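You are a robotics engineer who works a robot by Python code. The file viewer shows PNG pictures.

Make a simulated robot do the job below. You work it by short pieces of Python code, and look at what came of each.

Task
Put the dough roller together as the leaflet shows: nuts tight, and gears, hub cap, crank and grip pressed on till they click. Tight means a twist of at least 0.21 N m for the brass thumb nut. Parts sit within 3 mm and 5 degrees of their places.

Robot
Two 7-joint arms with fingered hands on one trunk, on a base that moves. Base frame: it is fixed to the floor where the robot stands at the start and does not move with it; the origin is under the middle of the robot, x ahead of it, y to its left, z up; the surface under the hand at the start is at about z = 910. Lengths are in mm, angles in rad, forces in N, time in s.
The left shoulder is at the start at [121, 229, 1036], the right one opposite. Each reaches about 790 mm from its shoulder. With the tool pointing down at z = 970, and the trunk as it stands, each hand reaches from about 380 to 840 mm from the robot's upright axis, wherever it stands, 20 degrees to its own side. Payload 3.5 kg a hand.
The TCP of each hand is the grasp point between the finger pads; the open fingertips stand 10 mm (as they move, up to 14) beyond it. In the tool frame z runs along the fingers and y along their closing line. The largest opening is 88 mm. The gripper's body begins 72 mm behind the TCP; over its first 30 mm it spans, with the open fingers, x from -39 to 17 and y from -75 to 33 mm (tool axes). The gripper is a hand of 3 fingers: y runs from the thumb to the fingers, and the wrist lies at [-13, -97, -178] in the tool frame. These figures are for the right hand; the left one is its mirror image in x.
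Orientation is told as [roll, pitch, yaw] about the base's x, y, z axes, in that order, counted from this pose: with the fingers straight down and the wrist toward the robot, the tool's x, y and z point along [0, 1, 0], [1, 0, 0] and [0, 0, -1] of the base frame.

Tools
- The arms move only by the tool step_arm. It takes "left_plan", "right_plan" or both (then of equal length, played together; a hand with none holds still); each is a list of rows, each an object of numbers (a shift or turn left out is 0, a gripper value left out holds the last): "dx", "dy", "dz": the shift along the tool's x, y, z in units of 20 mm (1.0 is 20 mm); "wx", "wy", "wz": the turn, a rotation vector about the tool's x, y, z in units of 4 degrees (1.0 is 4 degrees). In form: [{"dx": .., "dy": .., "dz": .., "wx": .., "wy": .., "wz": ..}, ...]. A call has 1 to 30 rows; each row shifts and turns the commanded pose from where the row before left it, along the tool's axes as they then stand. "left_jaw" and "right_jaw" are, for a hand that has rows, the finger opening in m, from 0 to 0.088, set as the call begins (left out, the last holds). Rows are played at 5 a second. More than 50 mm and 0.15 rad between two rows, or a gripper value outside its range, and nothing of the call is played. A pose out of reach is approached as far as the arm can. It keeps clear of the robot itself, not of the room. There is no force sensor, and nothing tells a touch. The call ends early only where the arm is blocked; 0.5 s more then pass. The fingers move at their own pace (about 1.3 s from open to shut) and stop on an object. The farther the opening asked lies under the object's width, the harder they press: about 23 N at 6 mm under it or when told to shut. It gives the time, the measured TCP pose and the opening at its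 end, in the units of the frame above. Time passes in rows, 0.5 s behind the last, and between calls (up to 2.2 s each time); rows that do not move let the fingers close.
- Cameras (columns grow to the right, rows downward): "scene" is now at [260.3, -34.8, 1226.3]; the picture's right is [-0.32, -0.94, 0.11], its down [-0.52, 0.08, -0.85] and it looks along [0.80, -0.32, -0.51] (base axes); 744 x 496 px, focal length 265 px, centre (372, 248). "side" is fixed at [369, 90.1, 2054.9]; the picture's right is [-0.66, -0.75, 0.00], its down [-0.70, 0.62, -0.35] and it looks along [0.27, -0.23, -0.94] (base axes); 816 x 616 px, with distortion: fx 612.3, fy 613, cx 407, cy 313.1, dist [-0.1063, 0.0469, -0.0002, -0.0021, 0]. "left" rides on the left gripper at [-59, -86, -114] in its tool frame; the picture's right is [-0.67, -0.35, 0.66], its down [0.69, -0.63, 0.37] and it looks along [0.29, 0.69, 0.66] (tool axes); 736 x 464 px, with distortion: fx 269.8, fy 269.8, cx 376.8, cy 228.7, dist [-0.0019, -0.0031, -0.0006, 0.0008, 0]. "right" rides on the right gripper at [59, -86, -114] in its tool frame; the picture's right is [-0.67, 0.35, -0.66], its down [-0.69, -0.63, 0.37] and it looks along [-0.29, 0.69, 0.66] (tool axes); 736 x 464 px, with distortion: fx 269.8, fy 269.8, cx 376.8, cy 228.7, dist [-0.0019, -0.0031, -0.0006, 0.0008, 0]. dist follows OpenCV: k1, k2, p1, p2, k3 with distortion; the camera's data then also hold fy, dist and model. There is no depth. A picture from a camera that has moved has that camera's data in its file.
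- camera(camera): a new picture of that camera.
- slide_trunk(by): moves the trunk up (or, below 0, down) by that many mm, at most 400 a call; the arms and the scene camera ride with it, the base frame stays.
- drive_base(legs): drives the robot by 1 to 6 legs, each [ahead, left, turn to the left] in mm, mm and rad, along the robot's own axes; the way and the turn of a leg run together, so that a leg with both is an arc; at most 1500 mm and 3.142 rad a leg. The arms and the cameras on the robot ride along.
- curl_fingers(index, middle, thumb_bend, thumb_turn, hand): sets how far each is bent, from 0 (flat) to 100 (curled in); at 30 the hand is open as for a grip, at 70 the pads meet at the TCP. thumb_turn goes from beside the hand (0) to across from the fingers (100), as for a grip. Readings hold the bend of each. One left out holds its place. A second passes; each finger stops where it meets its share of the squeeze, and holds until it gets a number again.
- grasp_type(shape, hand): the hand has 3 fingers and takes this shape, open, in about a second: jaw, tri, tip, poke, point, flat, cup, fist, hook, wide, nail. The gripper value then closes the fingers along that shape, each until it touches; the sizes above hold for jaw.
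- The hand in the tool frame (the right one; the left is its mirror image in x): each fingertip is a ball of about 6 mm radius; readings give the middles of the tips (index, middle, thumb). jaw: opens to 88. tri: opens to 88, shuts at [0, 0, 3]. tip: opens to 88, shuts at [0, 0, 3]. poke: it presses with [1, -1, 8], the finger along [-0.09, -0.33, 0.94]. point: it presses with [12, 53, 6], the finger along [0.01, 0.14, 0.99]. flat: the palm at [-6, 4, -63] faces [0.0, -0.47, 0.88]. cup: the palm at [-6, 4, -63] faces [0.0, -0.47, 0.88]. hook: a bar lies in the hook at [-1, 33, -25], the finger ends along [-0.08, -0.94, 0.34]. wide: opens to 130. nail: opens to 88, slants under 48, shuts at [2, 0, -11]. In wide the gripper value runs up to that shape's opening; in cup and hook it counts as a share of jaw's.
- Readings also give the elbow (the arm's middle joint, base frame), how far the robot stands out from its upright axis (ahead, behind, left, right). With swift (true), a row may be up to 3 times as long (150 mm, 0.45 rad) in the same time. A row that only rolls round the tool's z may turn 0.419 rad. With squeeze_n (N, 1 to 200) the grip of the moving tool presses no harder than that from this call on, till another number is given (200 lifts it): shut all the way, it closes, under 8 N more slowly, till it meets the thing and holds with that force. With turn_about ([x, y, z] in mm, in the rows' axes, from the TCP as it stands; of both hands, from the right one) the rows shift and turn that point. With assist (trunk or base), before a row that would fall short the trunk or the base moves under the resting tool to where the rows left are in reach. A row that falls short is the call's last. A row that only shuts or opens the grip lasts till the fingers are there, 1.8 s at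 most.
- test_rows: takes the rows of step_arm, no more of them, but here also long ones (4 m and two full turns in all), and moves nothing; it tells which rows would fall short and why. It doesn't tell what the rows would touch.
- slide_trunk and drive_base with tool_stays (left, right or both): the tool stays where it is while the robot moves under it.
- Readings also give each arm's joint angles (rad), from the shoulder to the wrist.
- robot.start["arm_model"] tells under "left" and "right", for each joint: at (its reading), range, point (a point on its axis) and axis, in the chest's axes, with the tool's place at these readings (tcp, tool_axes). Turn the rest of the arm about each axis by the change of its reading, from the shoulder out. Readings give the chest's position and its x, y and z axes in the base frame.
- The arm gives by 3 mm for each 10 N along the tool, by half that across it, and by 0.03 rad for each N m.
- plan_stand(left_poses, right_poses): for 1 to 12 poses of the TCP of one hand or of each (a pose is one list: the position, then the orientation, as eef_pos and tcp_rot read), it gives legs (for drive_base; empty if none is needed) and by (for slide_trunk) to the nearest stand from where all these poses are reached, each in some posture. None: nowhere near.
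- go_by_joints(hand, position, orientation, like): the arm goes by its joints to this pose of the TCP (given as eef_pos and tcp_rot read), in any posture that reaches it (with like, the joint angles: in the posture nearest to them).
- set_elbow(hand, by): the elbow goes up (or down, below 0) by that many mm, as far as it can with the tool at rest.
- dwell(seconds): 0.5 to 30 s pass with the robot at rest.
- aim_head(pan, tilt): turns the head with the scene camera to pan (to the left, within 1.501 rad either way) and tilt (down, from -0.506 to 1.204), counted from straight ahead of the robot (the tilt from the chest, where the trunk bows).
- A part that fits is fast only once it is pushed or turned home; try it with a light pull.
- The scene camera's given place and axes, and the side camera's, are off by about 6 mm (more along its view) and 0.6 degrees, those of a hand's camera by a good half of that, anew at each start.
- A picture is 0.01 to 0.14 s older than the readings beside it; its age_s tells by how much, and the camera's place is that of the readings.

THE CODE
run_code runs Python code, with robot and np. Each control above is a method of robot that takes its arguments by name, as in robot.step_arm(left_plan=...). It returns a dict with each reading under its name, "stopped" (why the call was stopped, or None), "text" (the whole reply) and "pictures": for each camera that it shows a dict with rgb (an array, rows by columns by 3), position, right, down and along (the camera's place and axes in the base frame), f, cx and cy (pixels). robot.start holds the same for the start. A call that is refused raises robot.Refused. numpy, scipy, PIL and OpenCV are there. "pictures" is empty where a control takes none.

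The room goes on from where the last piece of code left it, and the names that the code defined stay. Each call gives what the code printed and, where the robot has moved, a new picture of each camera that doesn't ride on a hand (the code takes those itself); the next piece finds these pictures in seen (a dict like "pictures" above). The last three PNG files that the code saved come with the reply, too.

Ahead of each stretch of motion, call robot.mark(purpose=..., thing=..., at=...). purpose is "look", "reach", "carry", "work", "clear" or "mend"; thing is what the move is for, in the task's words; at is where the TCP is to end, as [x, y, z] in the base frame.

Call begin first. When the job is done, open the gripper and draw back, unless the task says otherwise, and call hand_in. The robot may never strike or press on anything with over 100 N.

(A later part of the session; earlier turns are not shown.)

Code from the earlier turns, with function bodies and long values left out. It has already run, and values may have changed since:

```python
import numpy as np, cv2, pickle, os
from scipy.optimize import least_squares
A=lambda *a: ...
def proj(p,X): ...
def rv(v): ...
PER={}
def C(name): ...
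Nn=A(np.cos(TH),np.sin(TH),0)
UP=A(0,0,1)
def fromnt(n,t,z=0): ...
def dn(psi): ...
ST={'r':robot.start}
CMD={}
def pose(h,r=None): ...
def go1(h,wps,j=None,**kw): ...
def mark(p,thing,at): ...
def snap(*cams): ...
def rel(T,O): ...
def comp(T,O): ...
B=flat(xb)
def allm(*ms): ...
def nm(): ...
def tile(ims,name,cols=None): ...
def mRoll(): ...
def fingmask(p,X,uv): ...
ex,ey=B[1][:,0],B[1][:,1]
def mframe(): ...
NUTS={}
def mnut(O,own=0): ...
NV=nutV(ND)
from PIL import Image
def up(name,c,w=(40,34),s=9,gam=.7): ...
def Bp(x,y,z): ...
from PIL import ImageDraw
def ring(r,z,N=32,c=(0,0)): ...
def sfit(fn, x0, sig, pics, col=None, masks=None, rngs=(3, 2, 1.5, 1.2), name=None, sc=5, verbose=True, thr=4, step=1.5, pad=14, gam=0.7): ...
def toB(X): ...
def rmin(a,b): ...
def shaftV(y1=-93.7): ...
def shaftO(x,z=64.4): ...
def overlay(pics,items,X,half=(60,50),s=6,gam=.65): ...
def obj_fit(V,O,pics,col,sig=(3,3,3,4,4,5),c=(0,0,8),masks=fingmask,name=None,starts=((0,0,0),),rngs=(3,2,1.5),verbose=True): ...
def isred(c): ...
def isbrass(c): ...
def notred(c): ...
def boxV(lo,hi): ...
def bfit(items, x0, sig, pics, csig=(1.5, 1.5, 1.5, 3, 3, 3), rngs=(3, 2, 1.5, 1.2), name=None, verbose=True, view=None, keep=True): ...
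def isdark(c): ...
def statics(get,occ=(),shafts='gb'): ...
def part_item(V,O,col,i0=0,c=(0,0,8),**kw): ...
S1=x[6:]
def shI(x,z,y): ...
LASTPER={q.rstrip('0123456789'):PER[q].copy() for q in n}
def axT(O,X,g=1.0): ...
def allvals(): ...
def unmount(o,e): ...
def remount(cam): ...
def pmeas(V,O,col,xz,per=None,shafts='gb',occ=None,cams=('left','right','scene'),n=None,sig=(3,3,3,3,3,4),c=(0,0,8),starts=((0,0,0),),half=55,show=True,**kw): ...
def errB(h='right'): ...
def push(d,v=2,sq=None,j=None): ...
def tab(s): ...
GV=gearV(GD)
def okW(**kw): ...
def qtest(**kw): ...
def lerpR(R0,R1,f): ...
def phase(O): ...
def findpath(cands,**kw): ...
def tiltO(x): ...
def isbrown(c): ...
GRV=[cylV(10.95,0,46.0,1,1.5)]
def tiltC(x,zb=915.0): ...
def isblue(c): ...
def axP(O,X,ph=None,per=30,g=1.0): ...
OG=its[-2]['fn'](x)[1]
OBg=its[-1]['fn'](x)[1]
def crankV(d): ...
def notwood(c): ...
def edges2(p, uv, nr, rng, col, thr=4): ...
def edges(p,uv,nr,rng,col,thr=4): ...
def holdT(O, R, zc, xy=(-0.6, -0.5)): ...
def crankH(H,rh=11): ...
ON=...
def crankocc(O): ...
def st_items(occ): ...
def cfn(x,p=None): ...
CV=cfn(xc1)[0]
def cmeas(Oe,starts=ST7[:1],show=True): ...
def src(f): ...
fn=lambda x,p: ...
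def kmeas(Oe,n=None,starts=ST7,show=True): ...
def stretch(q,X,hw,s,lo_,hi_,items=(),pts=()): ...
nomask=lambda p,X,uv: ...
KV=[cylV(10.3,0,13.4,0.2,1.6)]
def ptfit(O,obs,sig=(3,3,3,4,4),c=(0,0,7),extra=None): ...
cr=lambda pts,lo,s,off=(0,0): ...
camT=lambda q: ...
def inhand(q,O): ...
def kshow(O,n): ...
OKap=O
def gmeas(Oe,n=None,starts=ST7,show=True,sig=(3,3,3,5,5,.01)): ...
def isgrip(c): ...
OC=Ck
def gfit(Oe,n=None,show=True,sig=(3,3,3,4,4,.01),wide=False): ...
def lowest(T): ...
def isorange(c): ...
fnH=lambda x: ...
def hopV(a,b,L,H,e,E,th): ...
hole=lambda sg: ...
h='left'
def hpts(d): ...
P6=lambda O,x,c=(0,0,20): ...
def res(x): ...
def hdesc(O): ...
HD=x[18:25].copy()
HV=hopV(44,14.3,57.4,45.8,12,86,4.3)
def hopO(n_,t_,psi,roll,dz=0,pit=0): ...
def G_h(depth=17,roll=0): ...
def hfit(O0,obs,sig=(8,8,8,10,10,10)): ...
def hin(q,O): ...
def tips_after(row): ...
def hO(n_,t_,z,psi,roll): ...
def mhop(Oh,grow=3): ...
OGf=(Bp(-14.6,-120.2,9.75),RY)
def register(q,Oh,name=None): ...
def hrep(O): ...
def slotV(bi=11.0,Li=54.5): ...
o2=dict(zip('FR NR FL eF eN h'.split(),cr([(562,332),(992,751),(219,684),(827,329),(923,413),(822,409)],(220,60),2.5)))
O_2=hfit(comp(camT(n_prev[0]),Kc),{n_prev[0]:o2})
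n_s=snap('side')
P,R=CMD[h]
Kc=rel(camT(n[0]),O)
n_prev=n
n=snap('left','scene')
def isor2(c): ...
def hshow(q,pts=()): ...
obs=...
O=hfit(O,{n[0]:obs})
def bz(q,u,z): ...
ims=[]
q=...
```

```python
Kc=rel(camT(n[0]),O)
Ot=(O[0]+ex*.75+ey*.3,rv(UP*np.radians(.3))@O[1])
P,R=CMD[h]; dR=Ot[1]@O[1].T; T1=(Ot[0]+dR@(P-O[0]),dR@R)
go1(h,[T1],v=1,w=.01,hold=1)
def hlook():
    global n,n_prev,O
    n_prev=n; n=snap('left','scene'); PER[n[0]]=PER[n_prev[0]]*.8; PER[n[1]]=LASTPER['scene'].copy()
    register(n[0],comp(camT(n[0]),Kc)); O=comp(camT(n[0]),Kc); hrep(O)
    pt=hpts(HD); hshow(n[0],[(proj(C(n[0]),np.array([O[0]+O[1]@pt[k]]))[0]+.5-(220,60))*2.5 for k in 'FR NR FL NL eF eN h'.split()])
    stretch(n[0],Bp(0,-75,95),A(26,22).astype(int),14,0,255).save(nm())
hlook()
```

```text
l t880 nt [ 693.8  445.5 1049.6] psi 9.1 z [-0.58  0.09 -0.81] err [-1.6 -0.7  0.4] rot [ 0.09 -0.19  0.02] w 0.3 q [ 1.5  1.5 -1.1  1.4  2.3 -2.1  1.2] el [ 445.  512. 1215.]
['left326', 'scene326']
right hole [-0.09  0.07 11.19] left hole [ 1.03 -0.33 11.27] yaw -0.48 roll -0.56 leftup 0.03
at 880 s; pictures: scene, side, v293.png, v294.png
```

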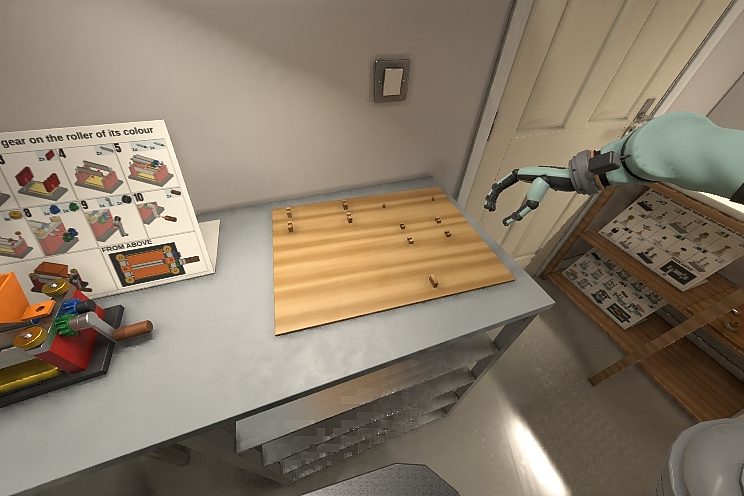

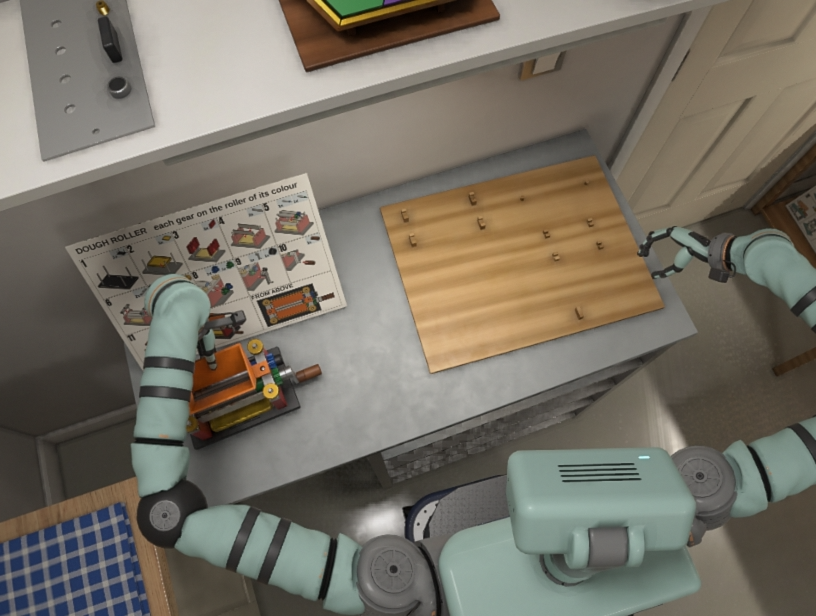

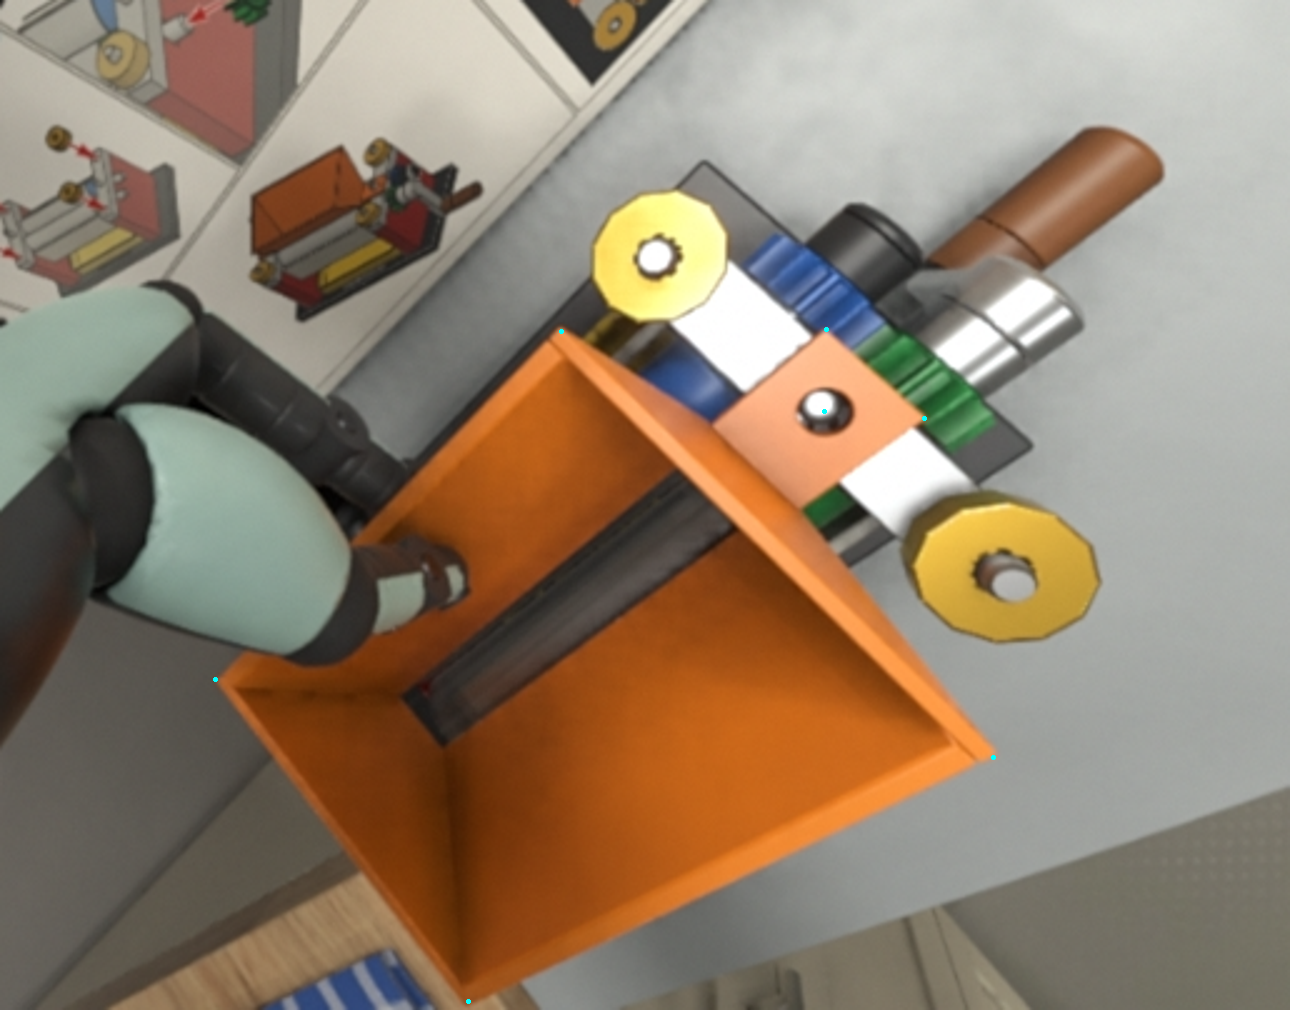

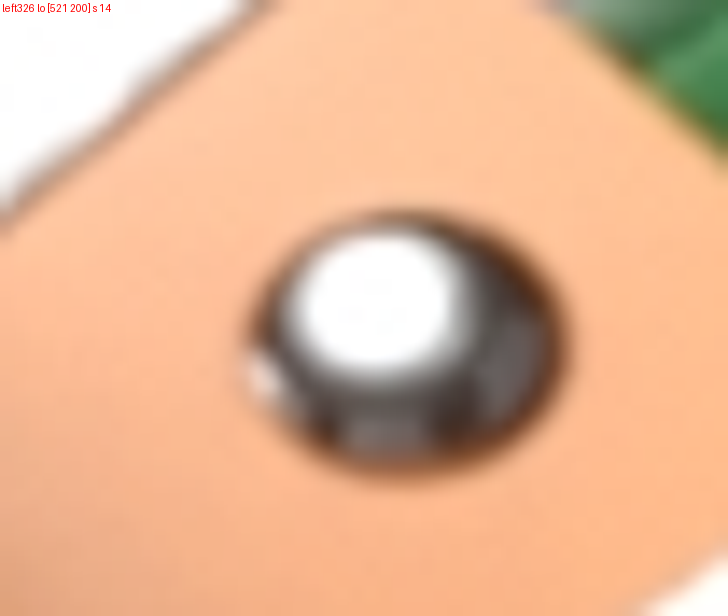

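```python
P,R=CMD[h]
go1(h,[(P+ex*1.7+UP*.5-ey*.2,R)],v=2,w=.01,hold=1)
hlook()
```

```text
l t881 nt [ 695.4  444.7 1050.2] psi 9.1 z [-0.58  0.09 -0.81] err [-1.7 -1.3  0.5] rot [ 0.07 -0.08  0.02] w 0.3 q [ 1.5  1.5 -1.1  1.4  2.3 -2.1  1.2] el [ 442.  508. 1214.]
['left327', 'scene327']
right hole [ 1.31  0.05 11.68] left hole [ 2.43 -0.35 11.76] yaw -0.48 roll -0.62 leftup 0.03
at 881 s; pictures: scene, side, v295.png, v296.png
```

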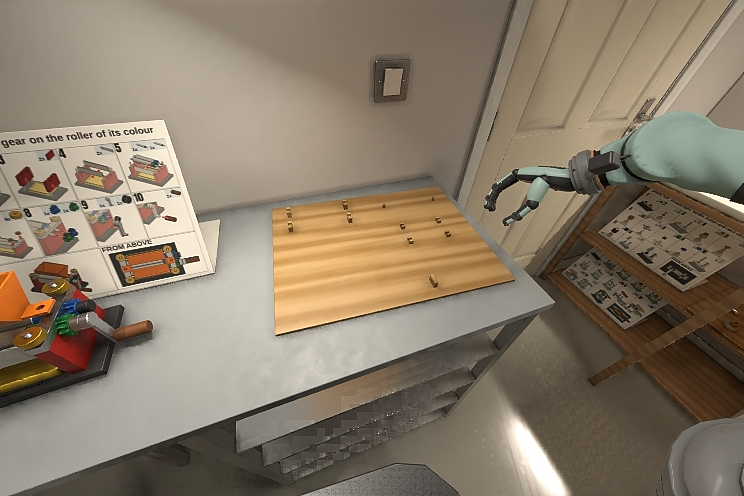

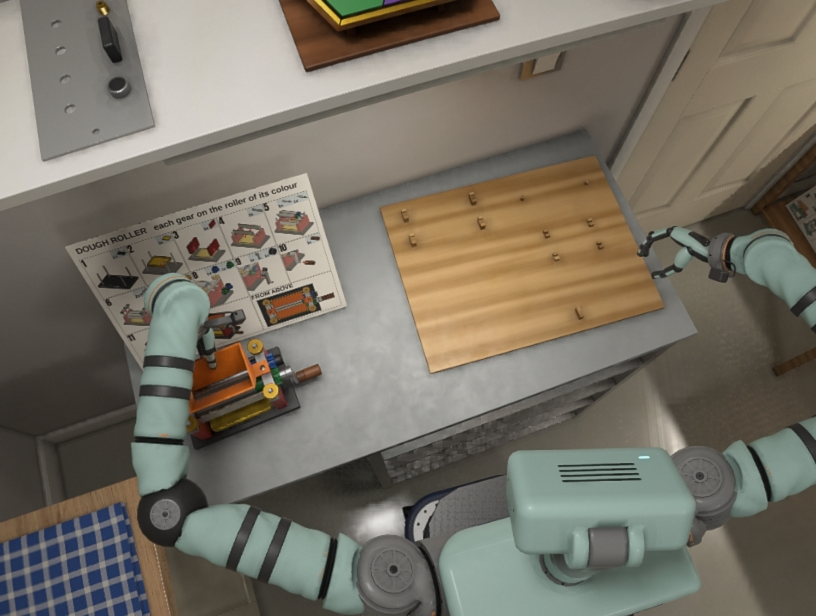

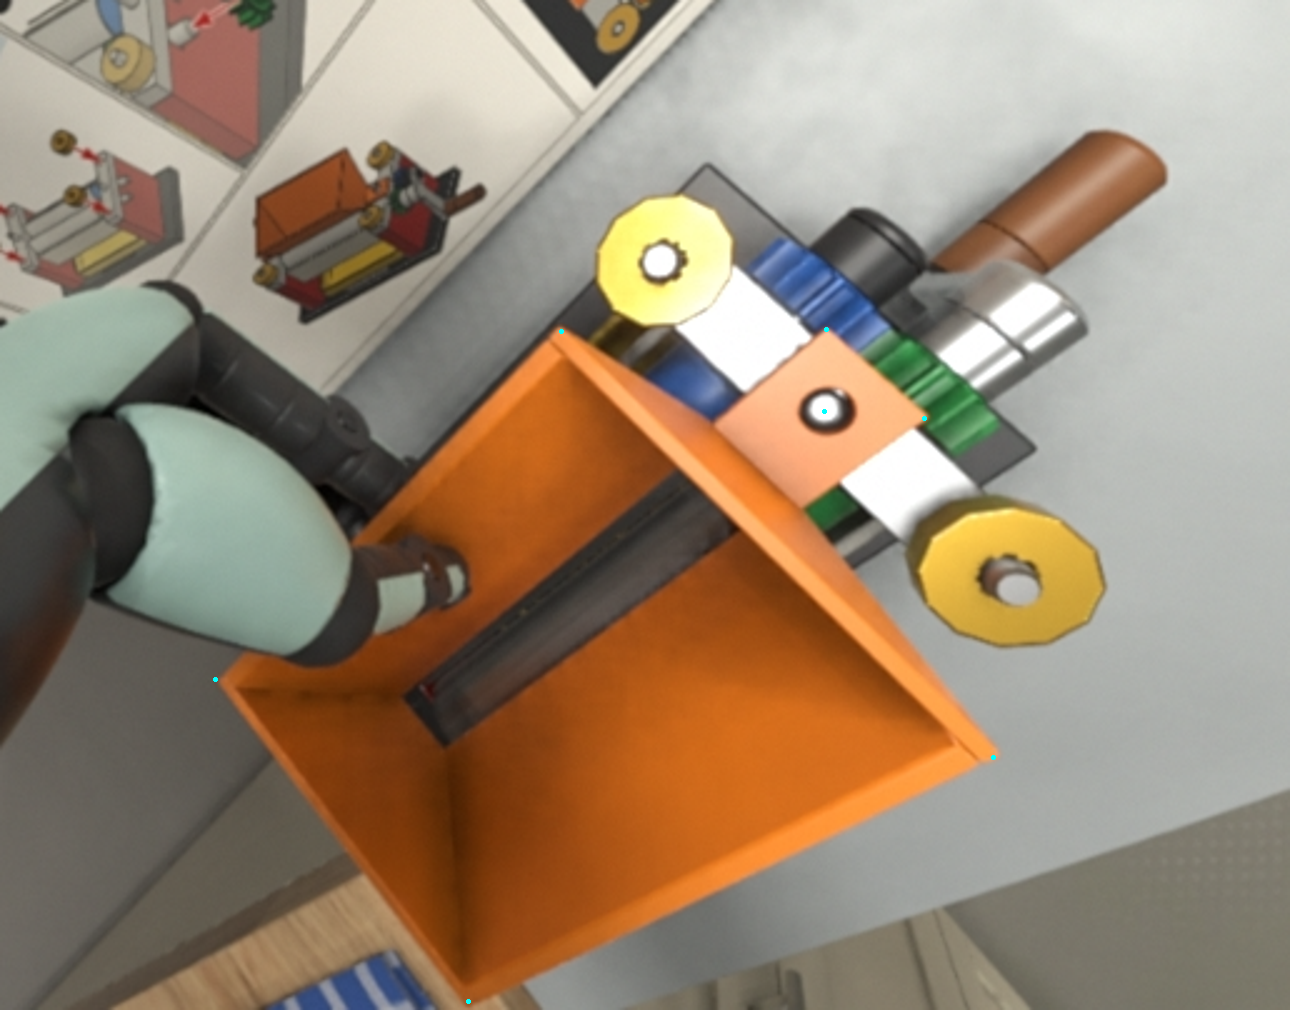

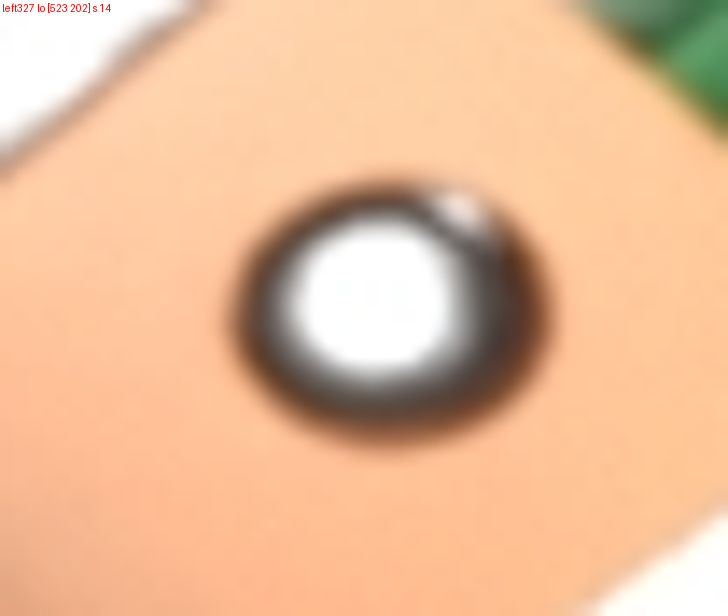

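```python
P,R=CMD[h]
mark('carry','hopper',pose(h)[0]-UP*11.5)
go1(h,[(P-UP*7-ex*.2,R)],v=2.2,w=.01,hold=1)
hlook()
```

```text
l t883 nt [ 697.6  445.1 1042.4] psi 9.1 z [-0.58  0.09 -0.81] err [ 0.6 -0.9 -0.3] rot [ 0.07 -0.08  0.02] w 0.3 q [ 1.4  1.4 -1.1  1.4  2.3 -2.1  1.1] el [ 445.  512. 1213.]
['left328', 'scene328']
right hole [2.15 0.31 5.04] left hole [ 3.45 -0.1   5.01] yaw -0.55 roll -0.57 leftup -0.01
at 883 s; pictures: scene, side, v297.png, v298.png
```

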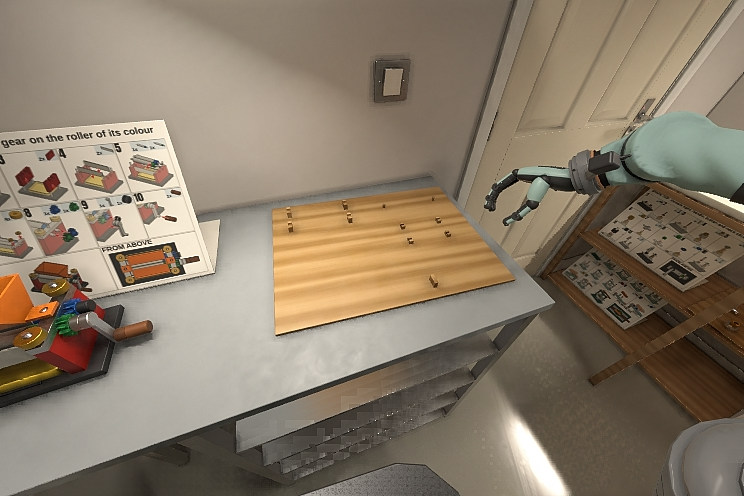

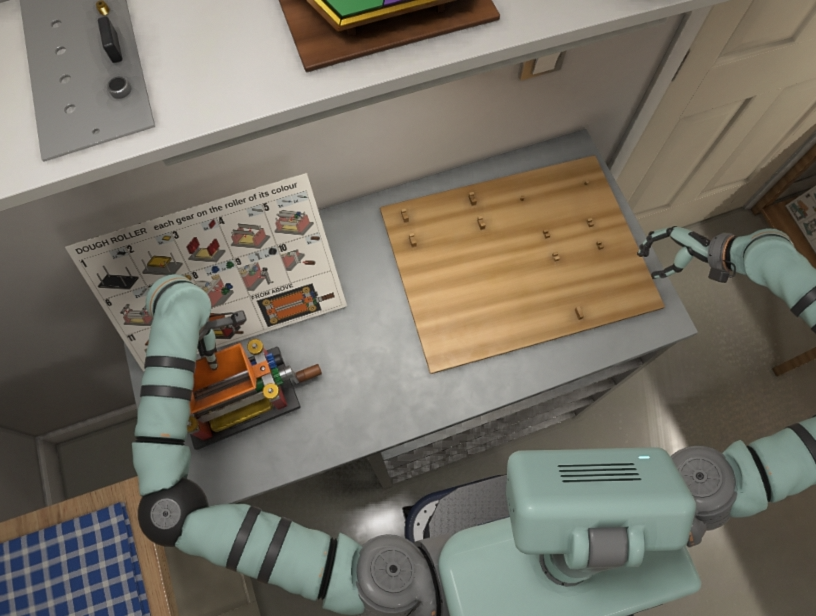

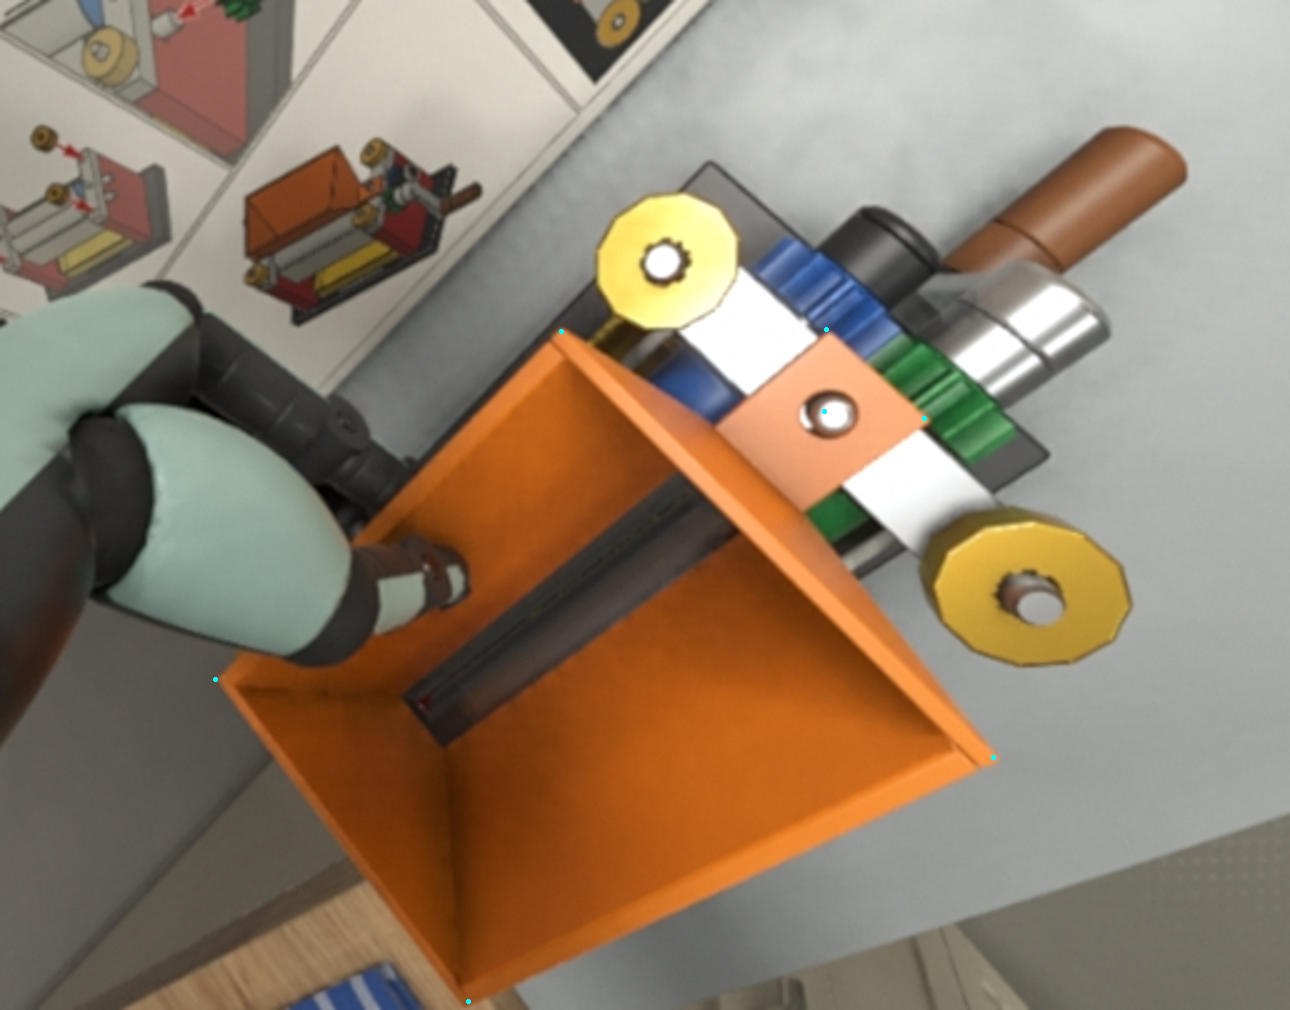

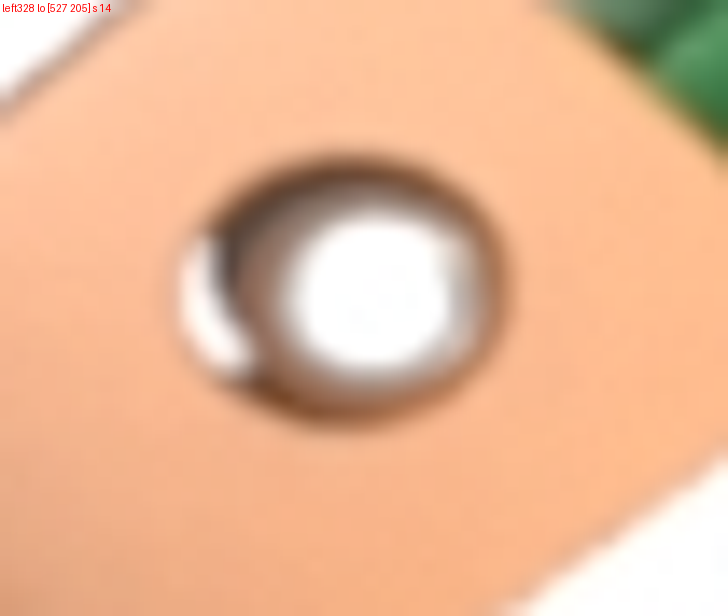

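```python
P,R=CMD[h]
go1(h,[(P-UP*6.2-ex*1.0-ey*.3,R)],v=2.5,w=.01,hold=1)
hlook()
```

```text
l t884 nt [ 696.3  444.5 1037.6] psi 9.0 z [-0.58  0.1  -0.81] err [ 0.4 -1.1  1.1] rot [ 0.07 -0.08 -0.1 ] w 0.3 q [ 1.4  1.5 -1.1  1.4  2.3 -2.1  1.1] el [ 443.  514. 1210.]
['left329', 'scene329']
right hole [ 1.15 -0.33 -0.63] left hole [ 2.46 -0.74 -0.63] yaw -0.56 roll -0.62 leftup -0.00
at 884 s; pictures: scene, side, v299.png, v300.png
```

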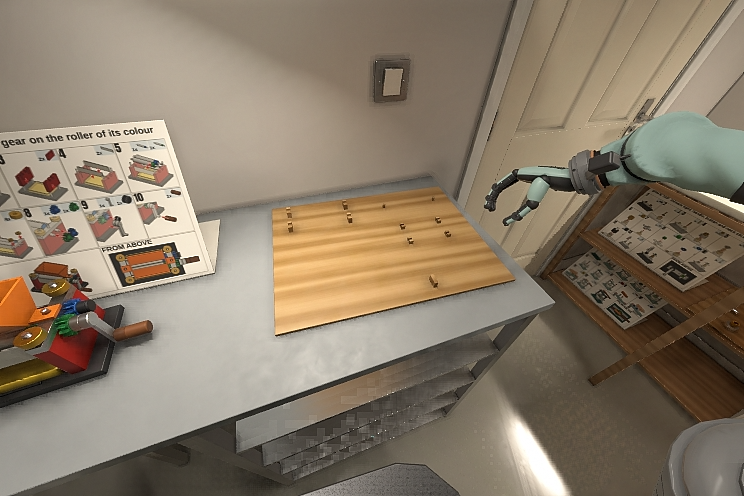

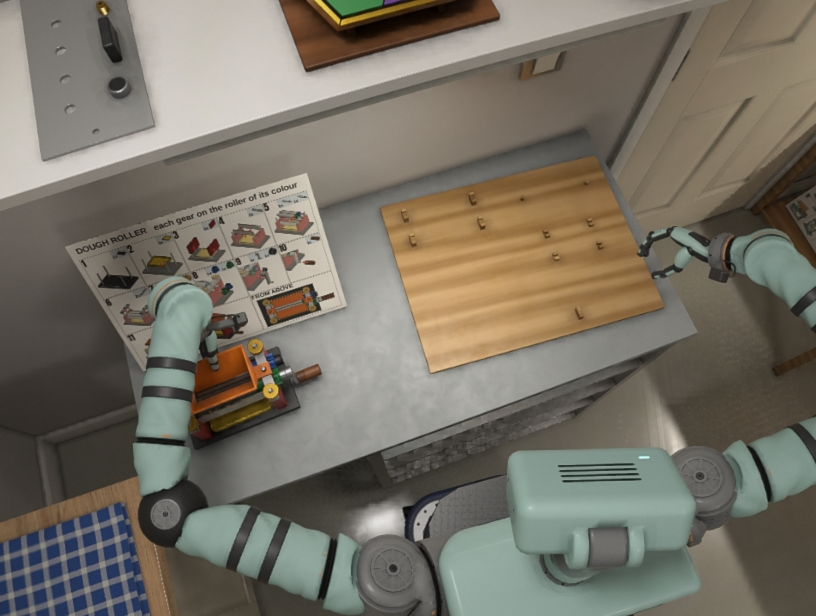

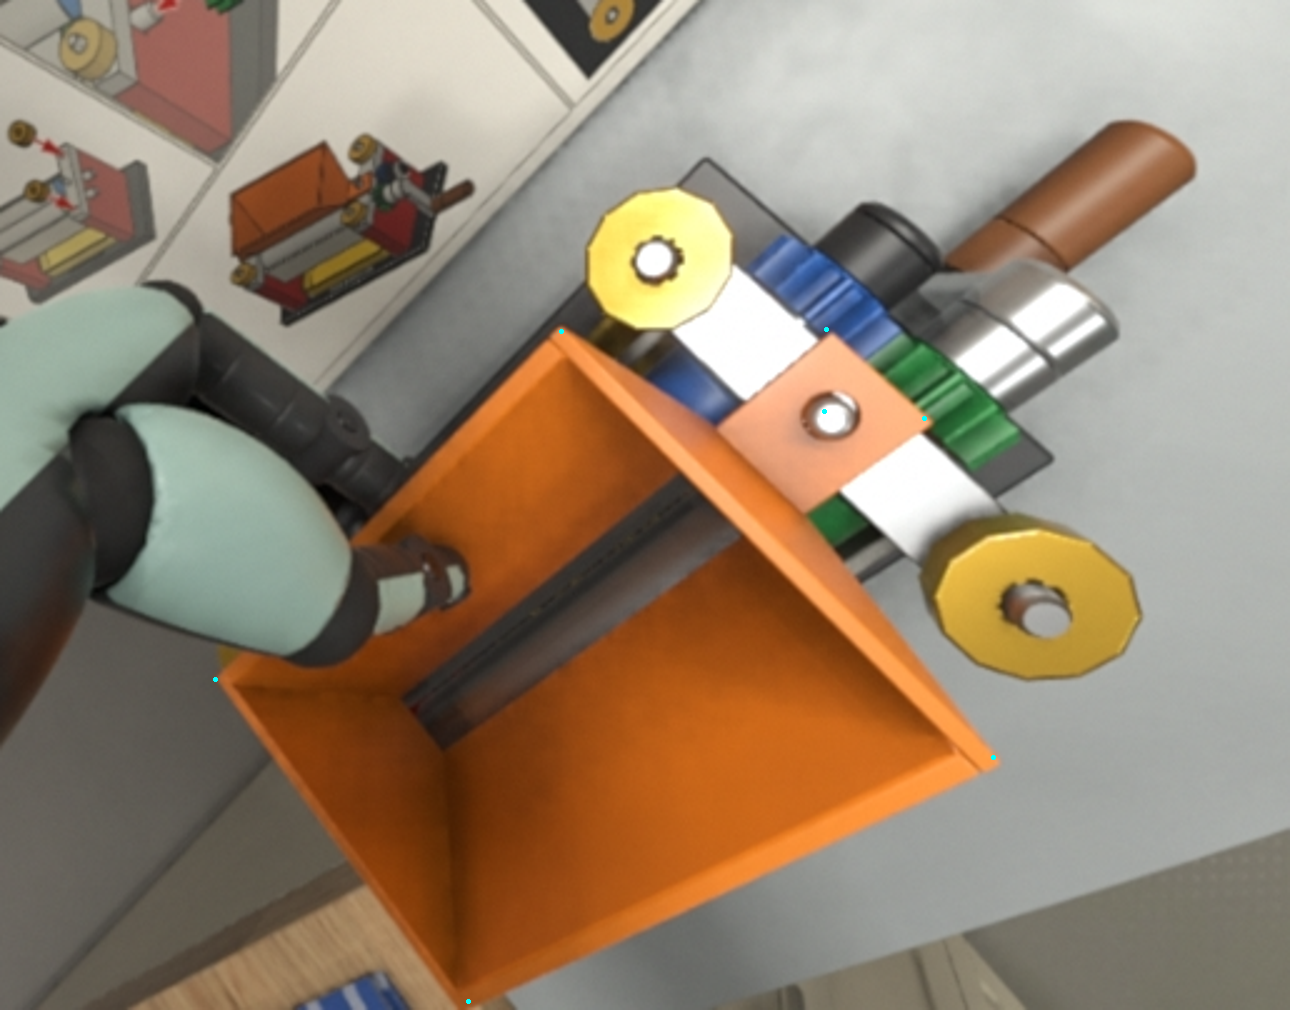

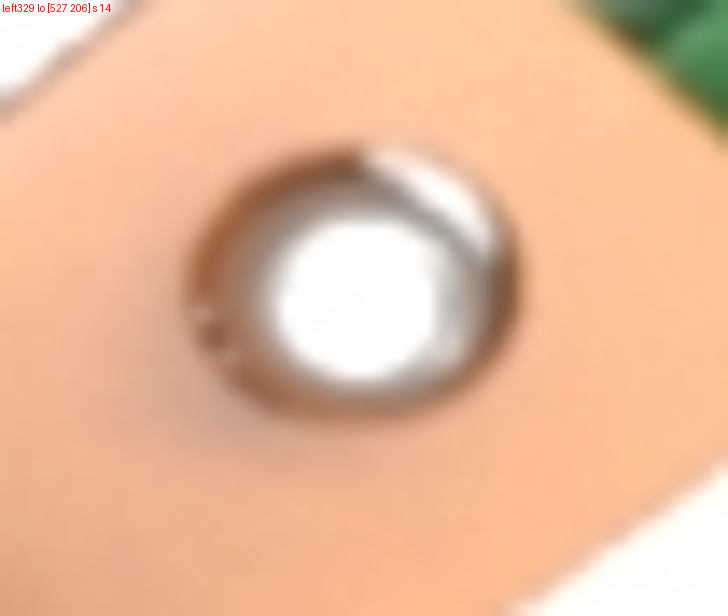

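```python
P,R=CMD[h]; zt_=R[:,2]
Rf=dn(5)
W1=[(P-zt_*42,R)]
W2=[(P-zt_*48+UP*35-Nn*15,lerpR(R,Rf,.25)),(fromnt(650,505,1150),lerpR(R,Rf,.7)),(fromnt(590,555,1140),Rf)]
ok,t_=qtest(L=W1+W2); print(ok,t_); assert ok
mark('clear','hopper',W2[-1][0])
go1(h,[(P+UP*.3,R)],20,v=2,sq=8,hold=2,quiet=True); print(ST['r']['left_fingertips'],ST['r']['left_gripper_width'])
assert ST['r']['left_gripper_width']>14
go1(h,W1+W2,v=20)
n=snap('left','scene','side','right')
Image.fromarray(C(n[0])['rgb']).resize((1472,928),Image.BICUBIC).save(nm())
Image.fromarray(up(n[2],proj(C(n[2]),np.array([Bp(0,-25,70)]))[0],(100,70),7,.8)).save(nm())
```

```text
True every row is in reach
left fingertips at the last pose, as now bent (base frame): [[751.0, 295.0, 1136.0], [758.0, 309.0, 1138.0], [744.0, 303.0, 1138.0]]
[[-5.0, 15.9, 2.5], [10.3, 15.3, 3.4], [-0.3, -17.5, 2.8]] 20.8
l t889 nt [ 588.1  554.6 1140.9] psi 5.2 z [-0. -0. -1.] err [-1.9 -0.4  0.9] rot [-0.01  0.11  0.19] w 20.8 q [ 1.4  2.3 -1.2  1.9  2.3 -1.2  0.5] el [ 205.  537. 1283.]
['left330', 'scene330', 'side330', 'right330']
at 889 s; pictures: scene, side, v301.png, v302.png
```

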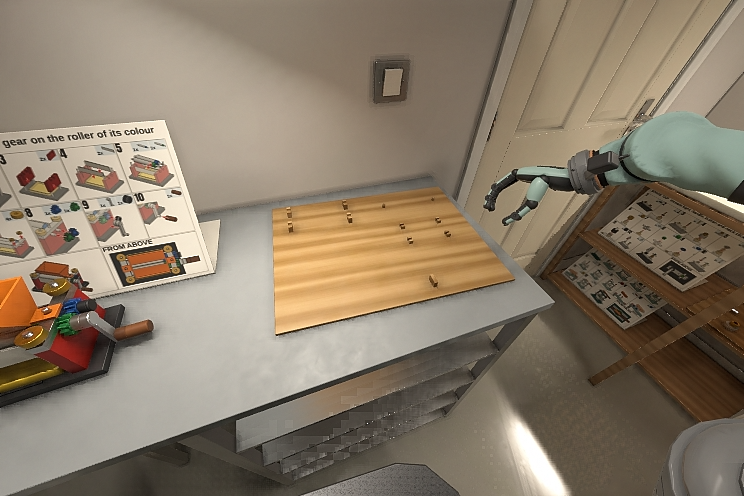

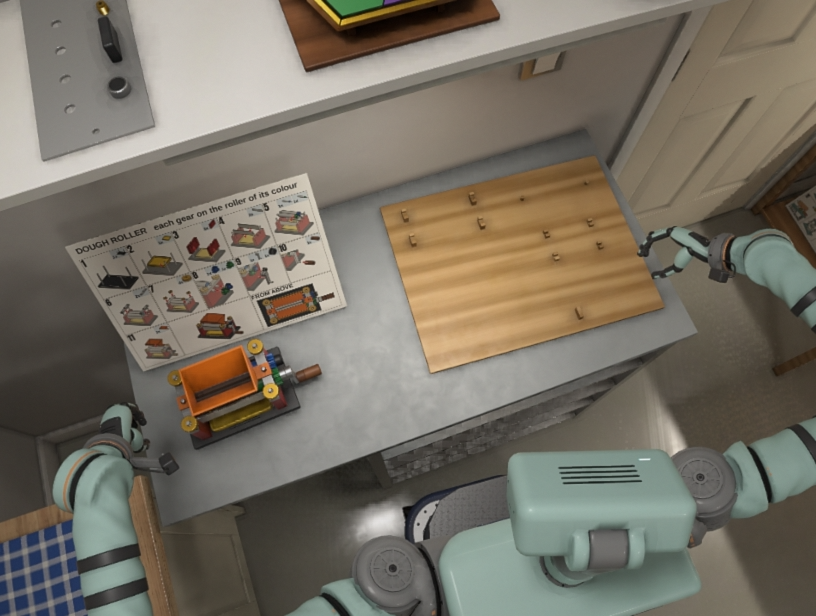

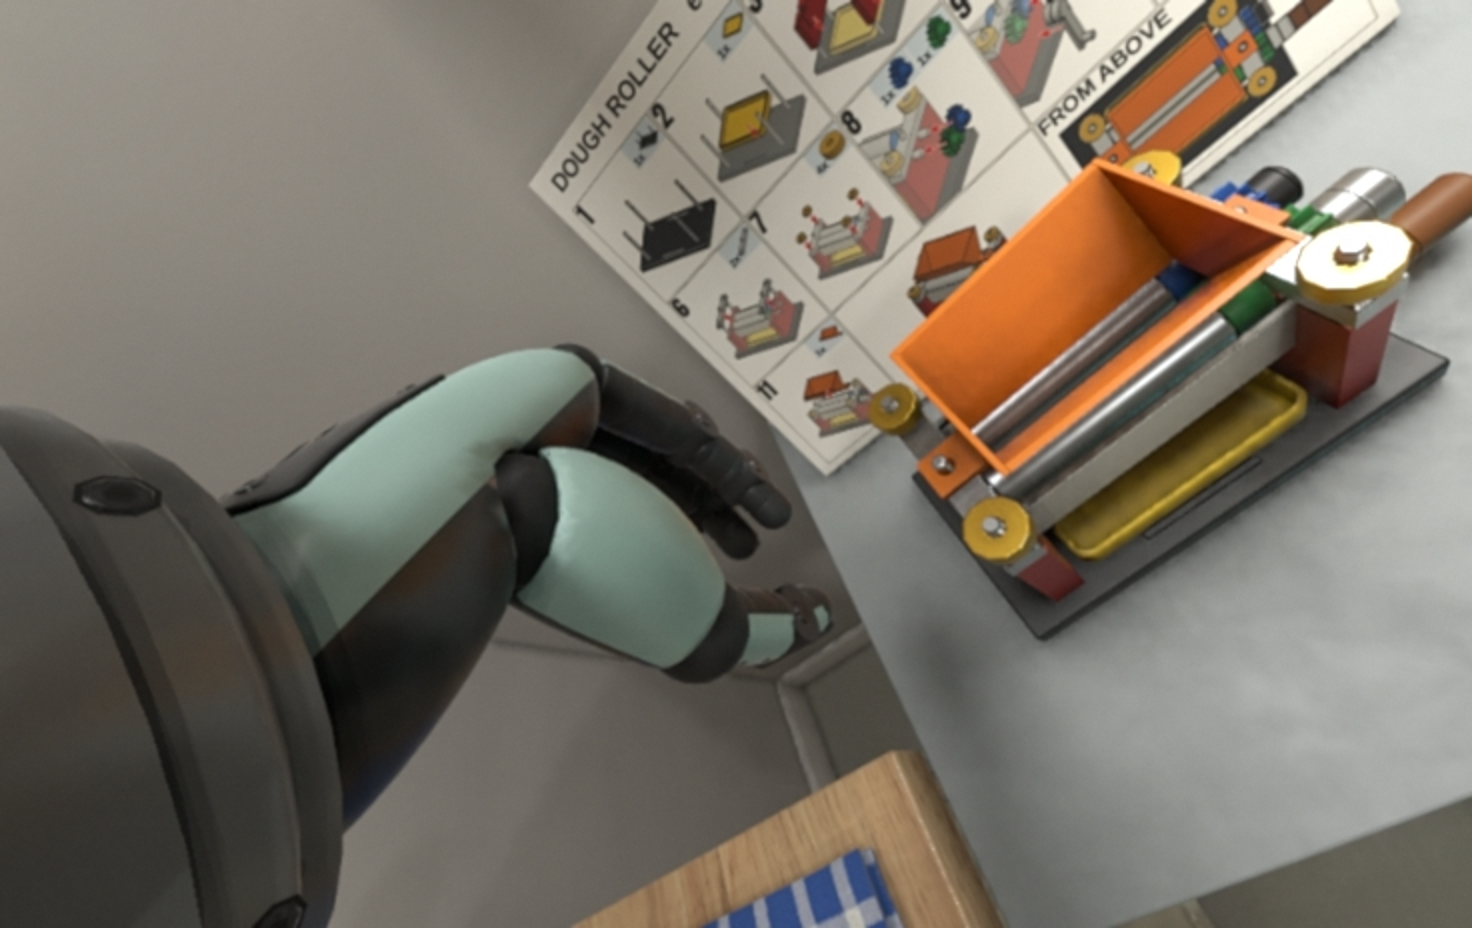

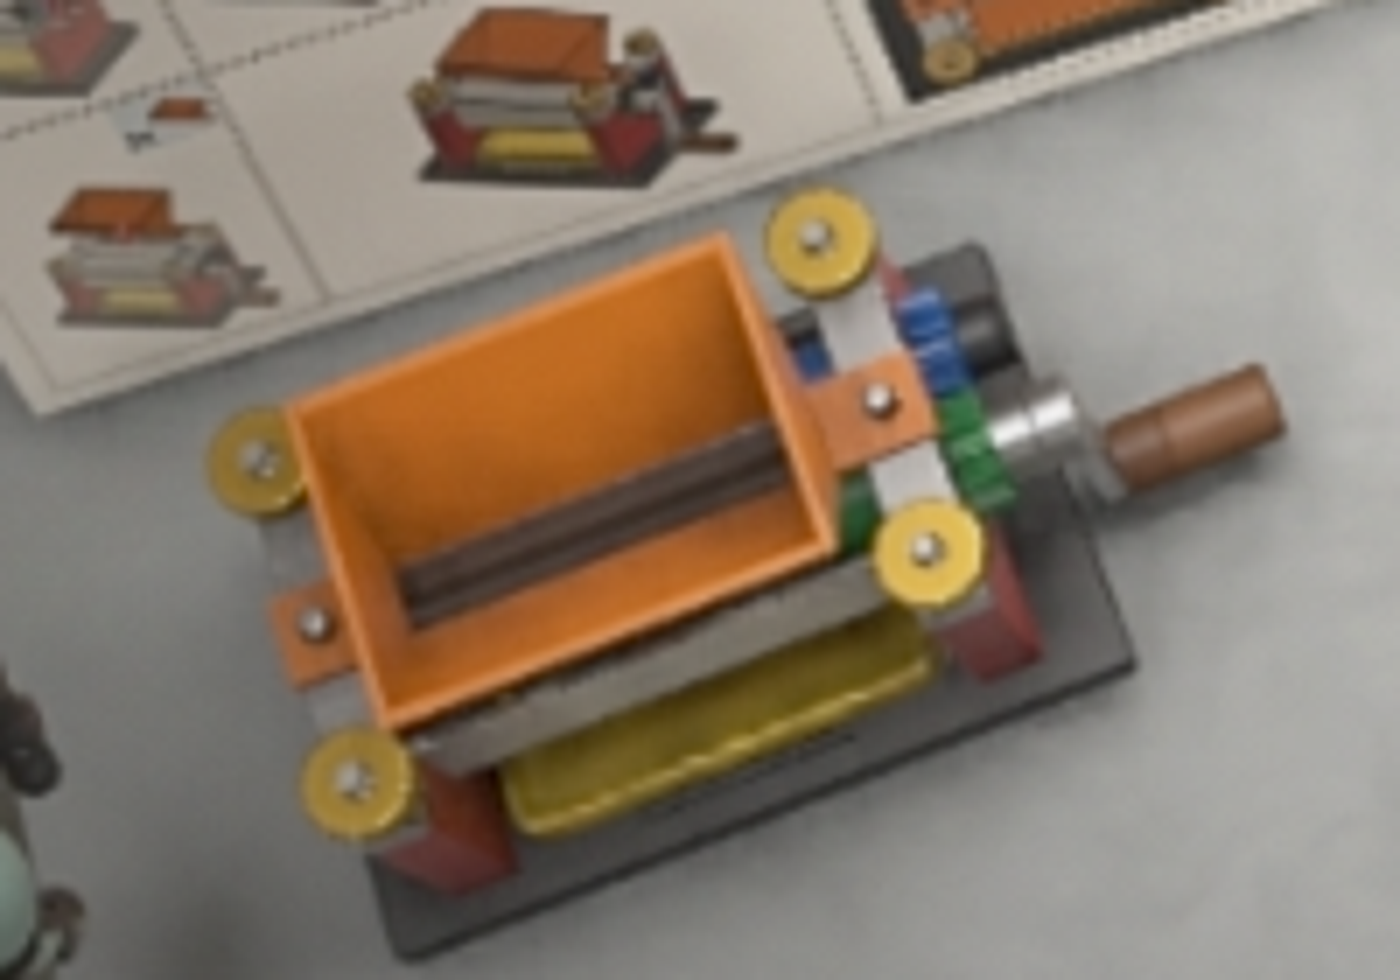

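```python
q=n[0]; PER[q]=np.zeros(6); Oh=(Bp(0,0,82),B[1]); mh=mhop(Oh); occ=[m['occ'] for m in ON]
its=[dict(fn=lambda x,k_=k_:([NV],NUTS[k_]),col=isbrass,step=1.5,mask=mh) for k_ in('FR','FL','BL','BR')]
its+=[dict(fn=lambda x:([boxV((S1[17],S1[19],-11.5),(S1[18],104.7,0))],B),col=isdark,step=3,w=.6,thr=10,mask=allm(mh,mframe(),mRoll(),*occ,*[mnut(NUTS[k]) for k in NUTS]))]
bfit(its,[0.],[1.],[q],rngs=(4,3,2,1.5,1.2),verbose=True)
x=sfit(lambda x,p:(HV,P6(Oh,x)),np.zeros(6),(2,2,2,2,2,2),[q],isor2,fingmask,rngs=(2.5,1.5,1.2)); O=P6(Oh,x); hrep(O)
PER[n[1]]=LASTPER['scene'].copy()
overlay([n[0]],[(HV,O),(KV,OKap),(CV,OC),(GRV,OGf)]+[([NV],NUTS[k]) for k in NUTS],Bp(0,-30,70),(200,170),4)
overlay([n[1]],[(KV,OKap),(CV,OC),(GRV,OGf),(GV,OG),(GV,OBg)],Bp(0,-110,50),(150,110),4)
```

```text
fit [0.] 
 sd [1.] score 173
   left330 [ 0.8  0.9 -0.8 -1.9 -5.8 -2.5] 45/105 63/75 53/57 13/28 81/125
fit [-0.4   0.39 -0.14 -0.48 -0.24 -0.02] sd [0.13 0.06 0.16 0.08 0.08 0.06] left330 351/400 0.29 score 295
right hole [0.1  0.12 0.48] left hole [ 0.   -0.28 -0.76] yaw -0.02 roll 0.24 leftup -0.48
at 889 s; pictures: v303.png, v304.png
```

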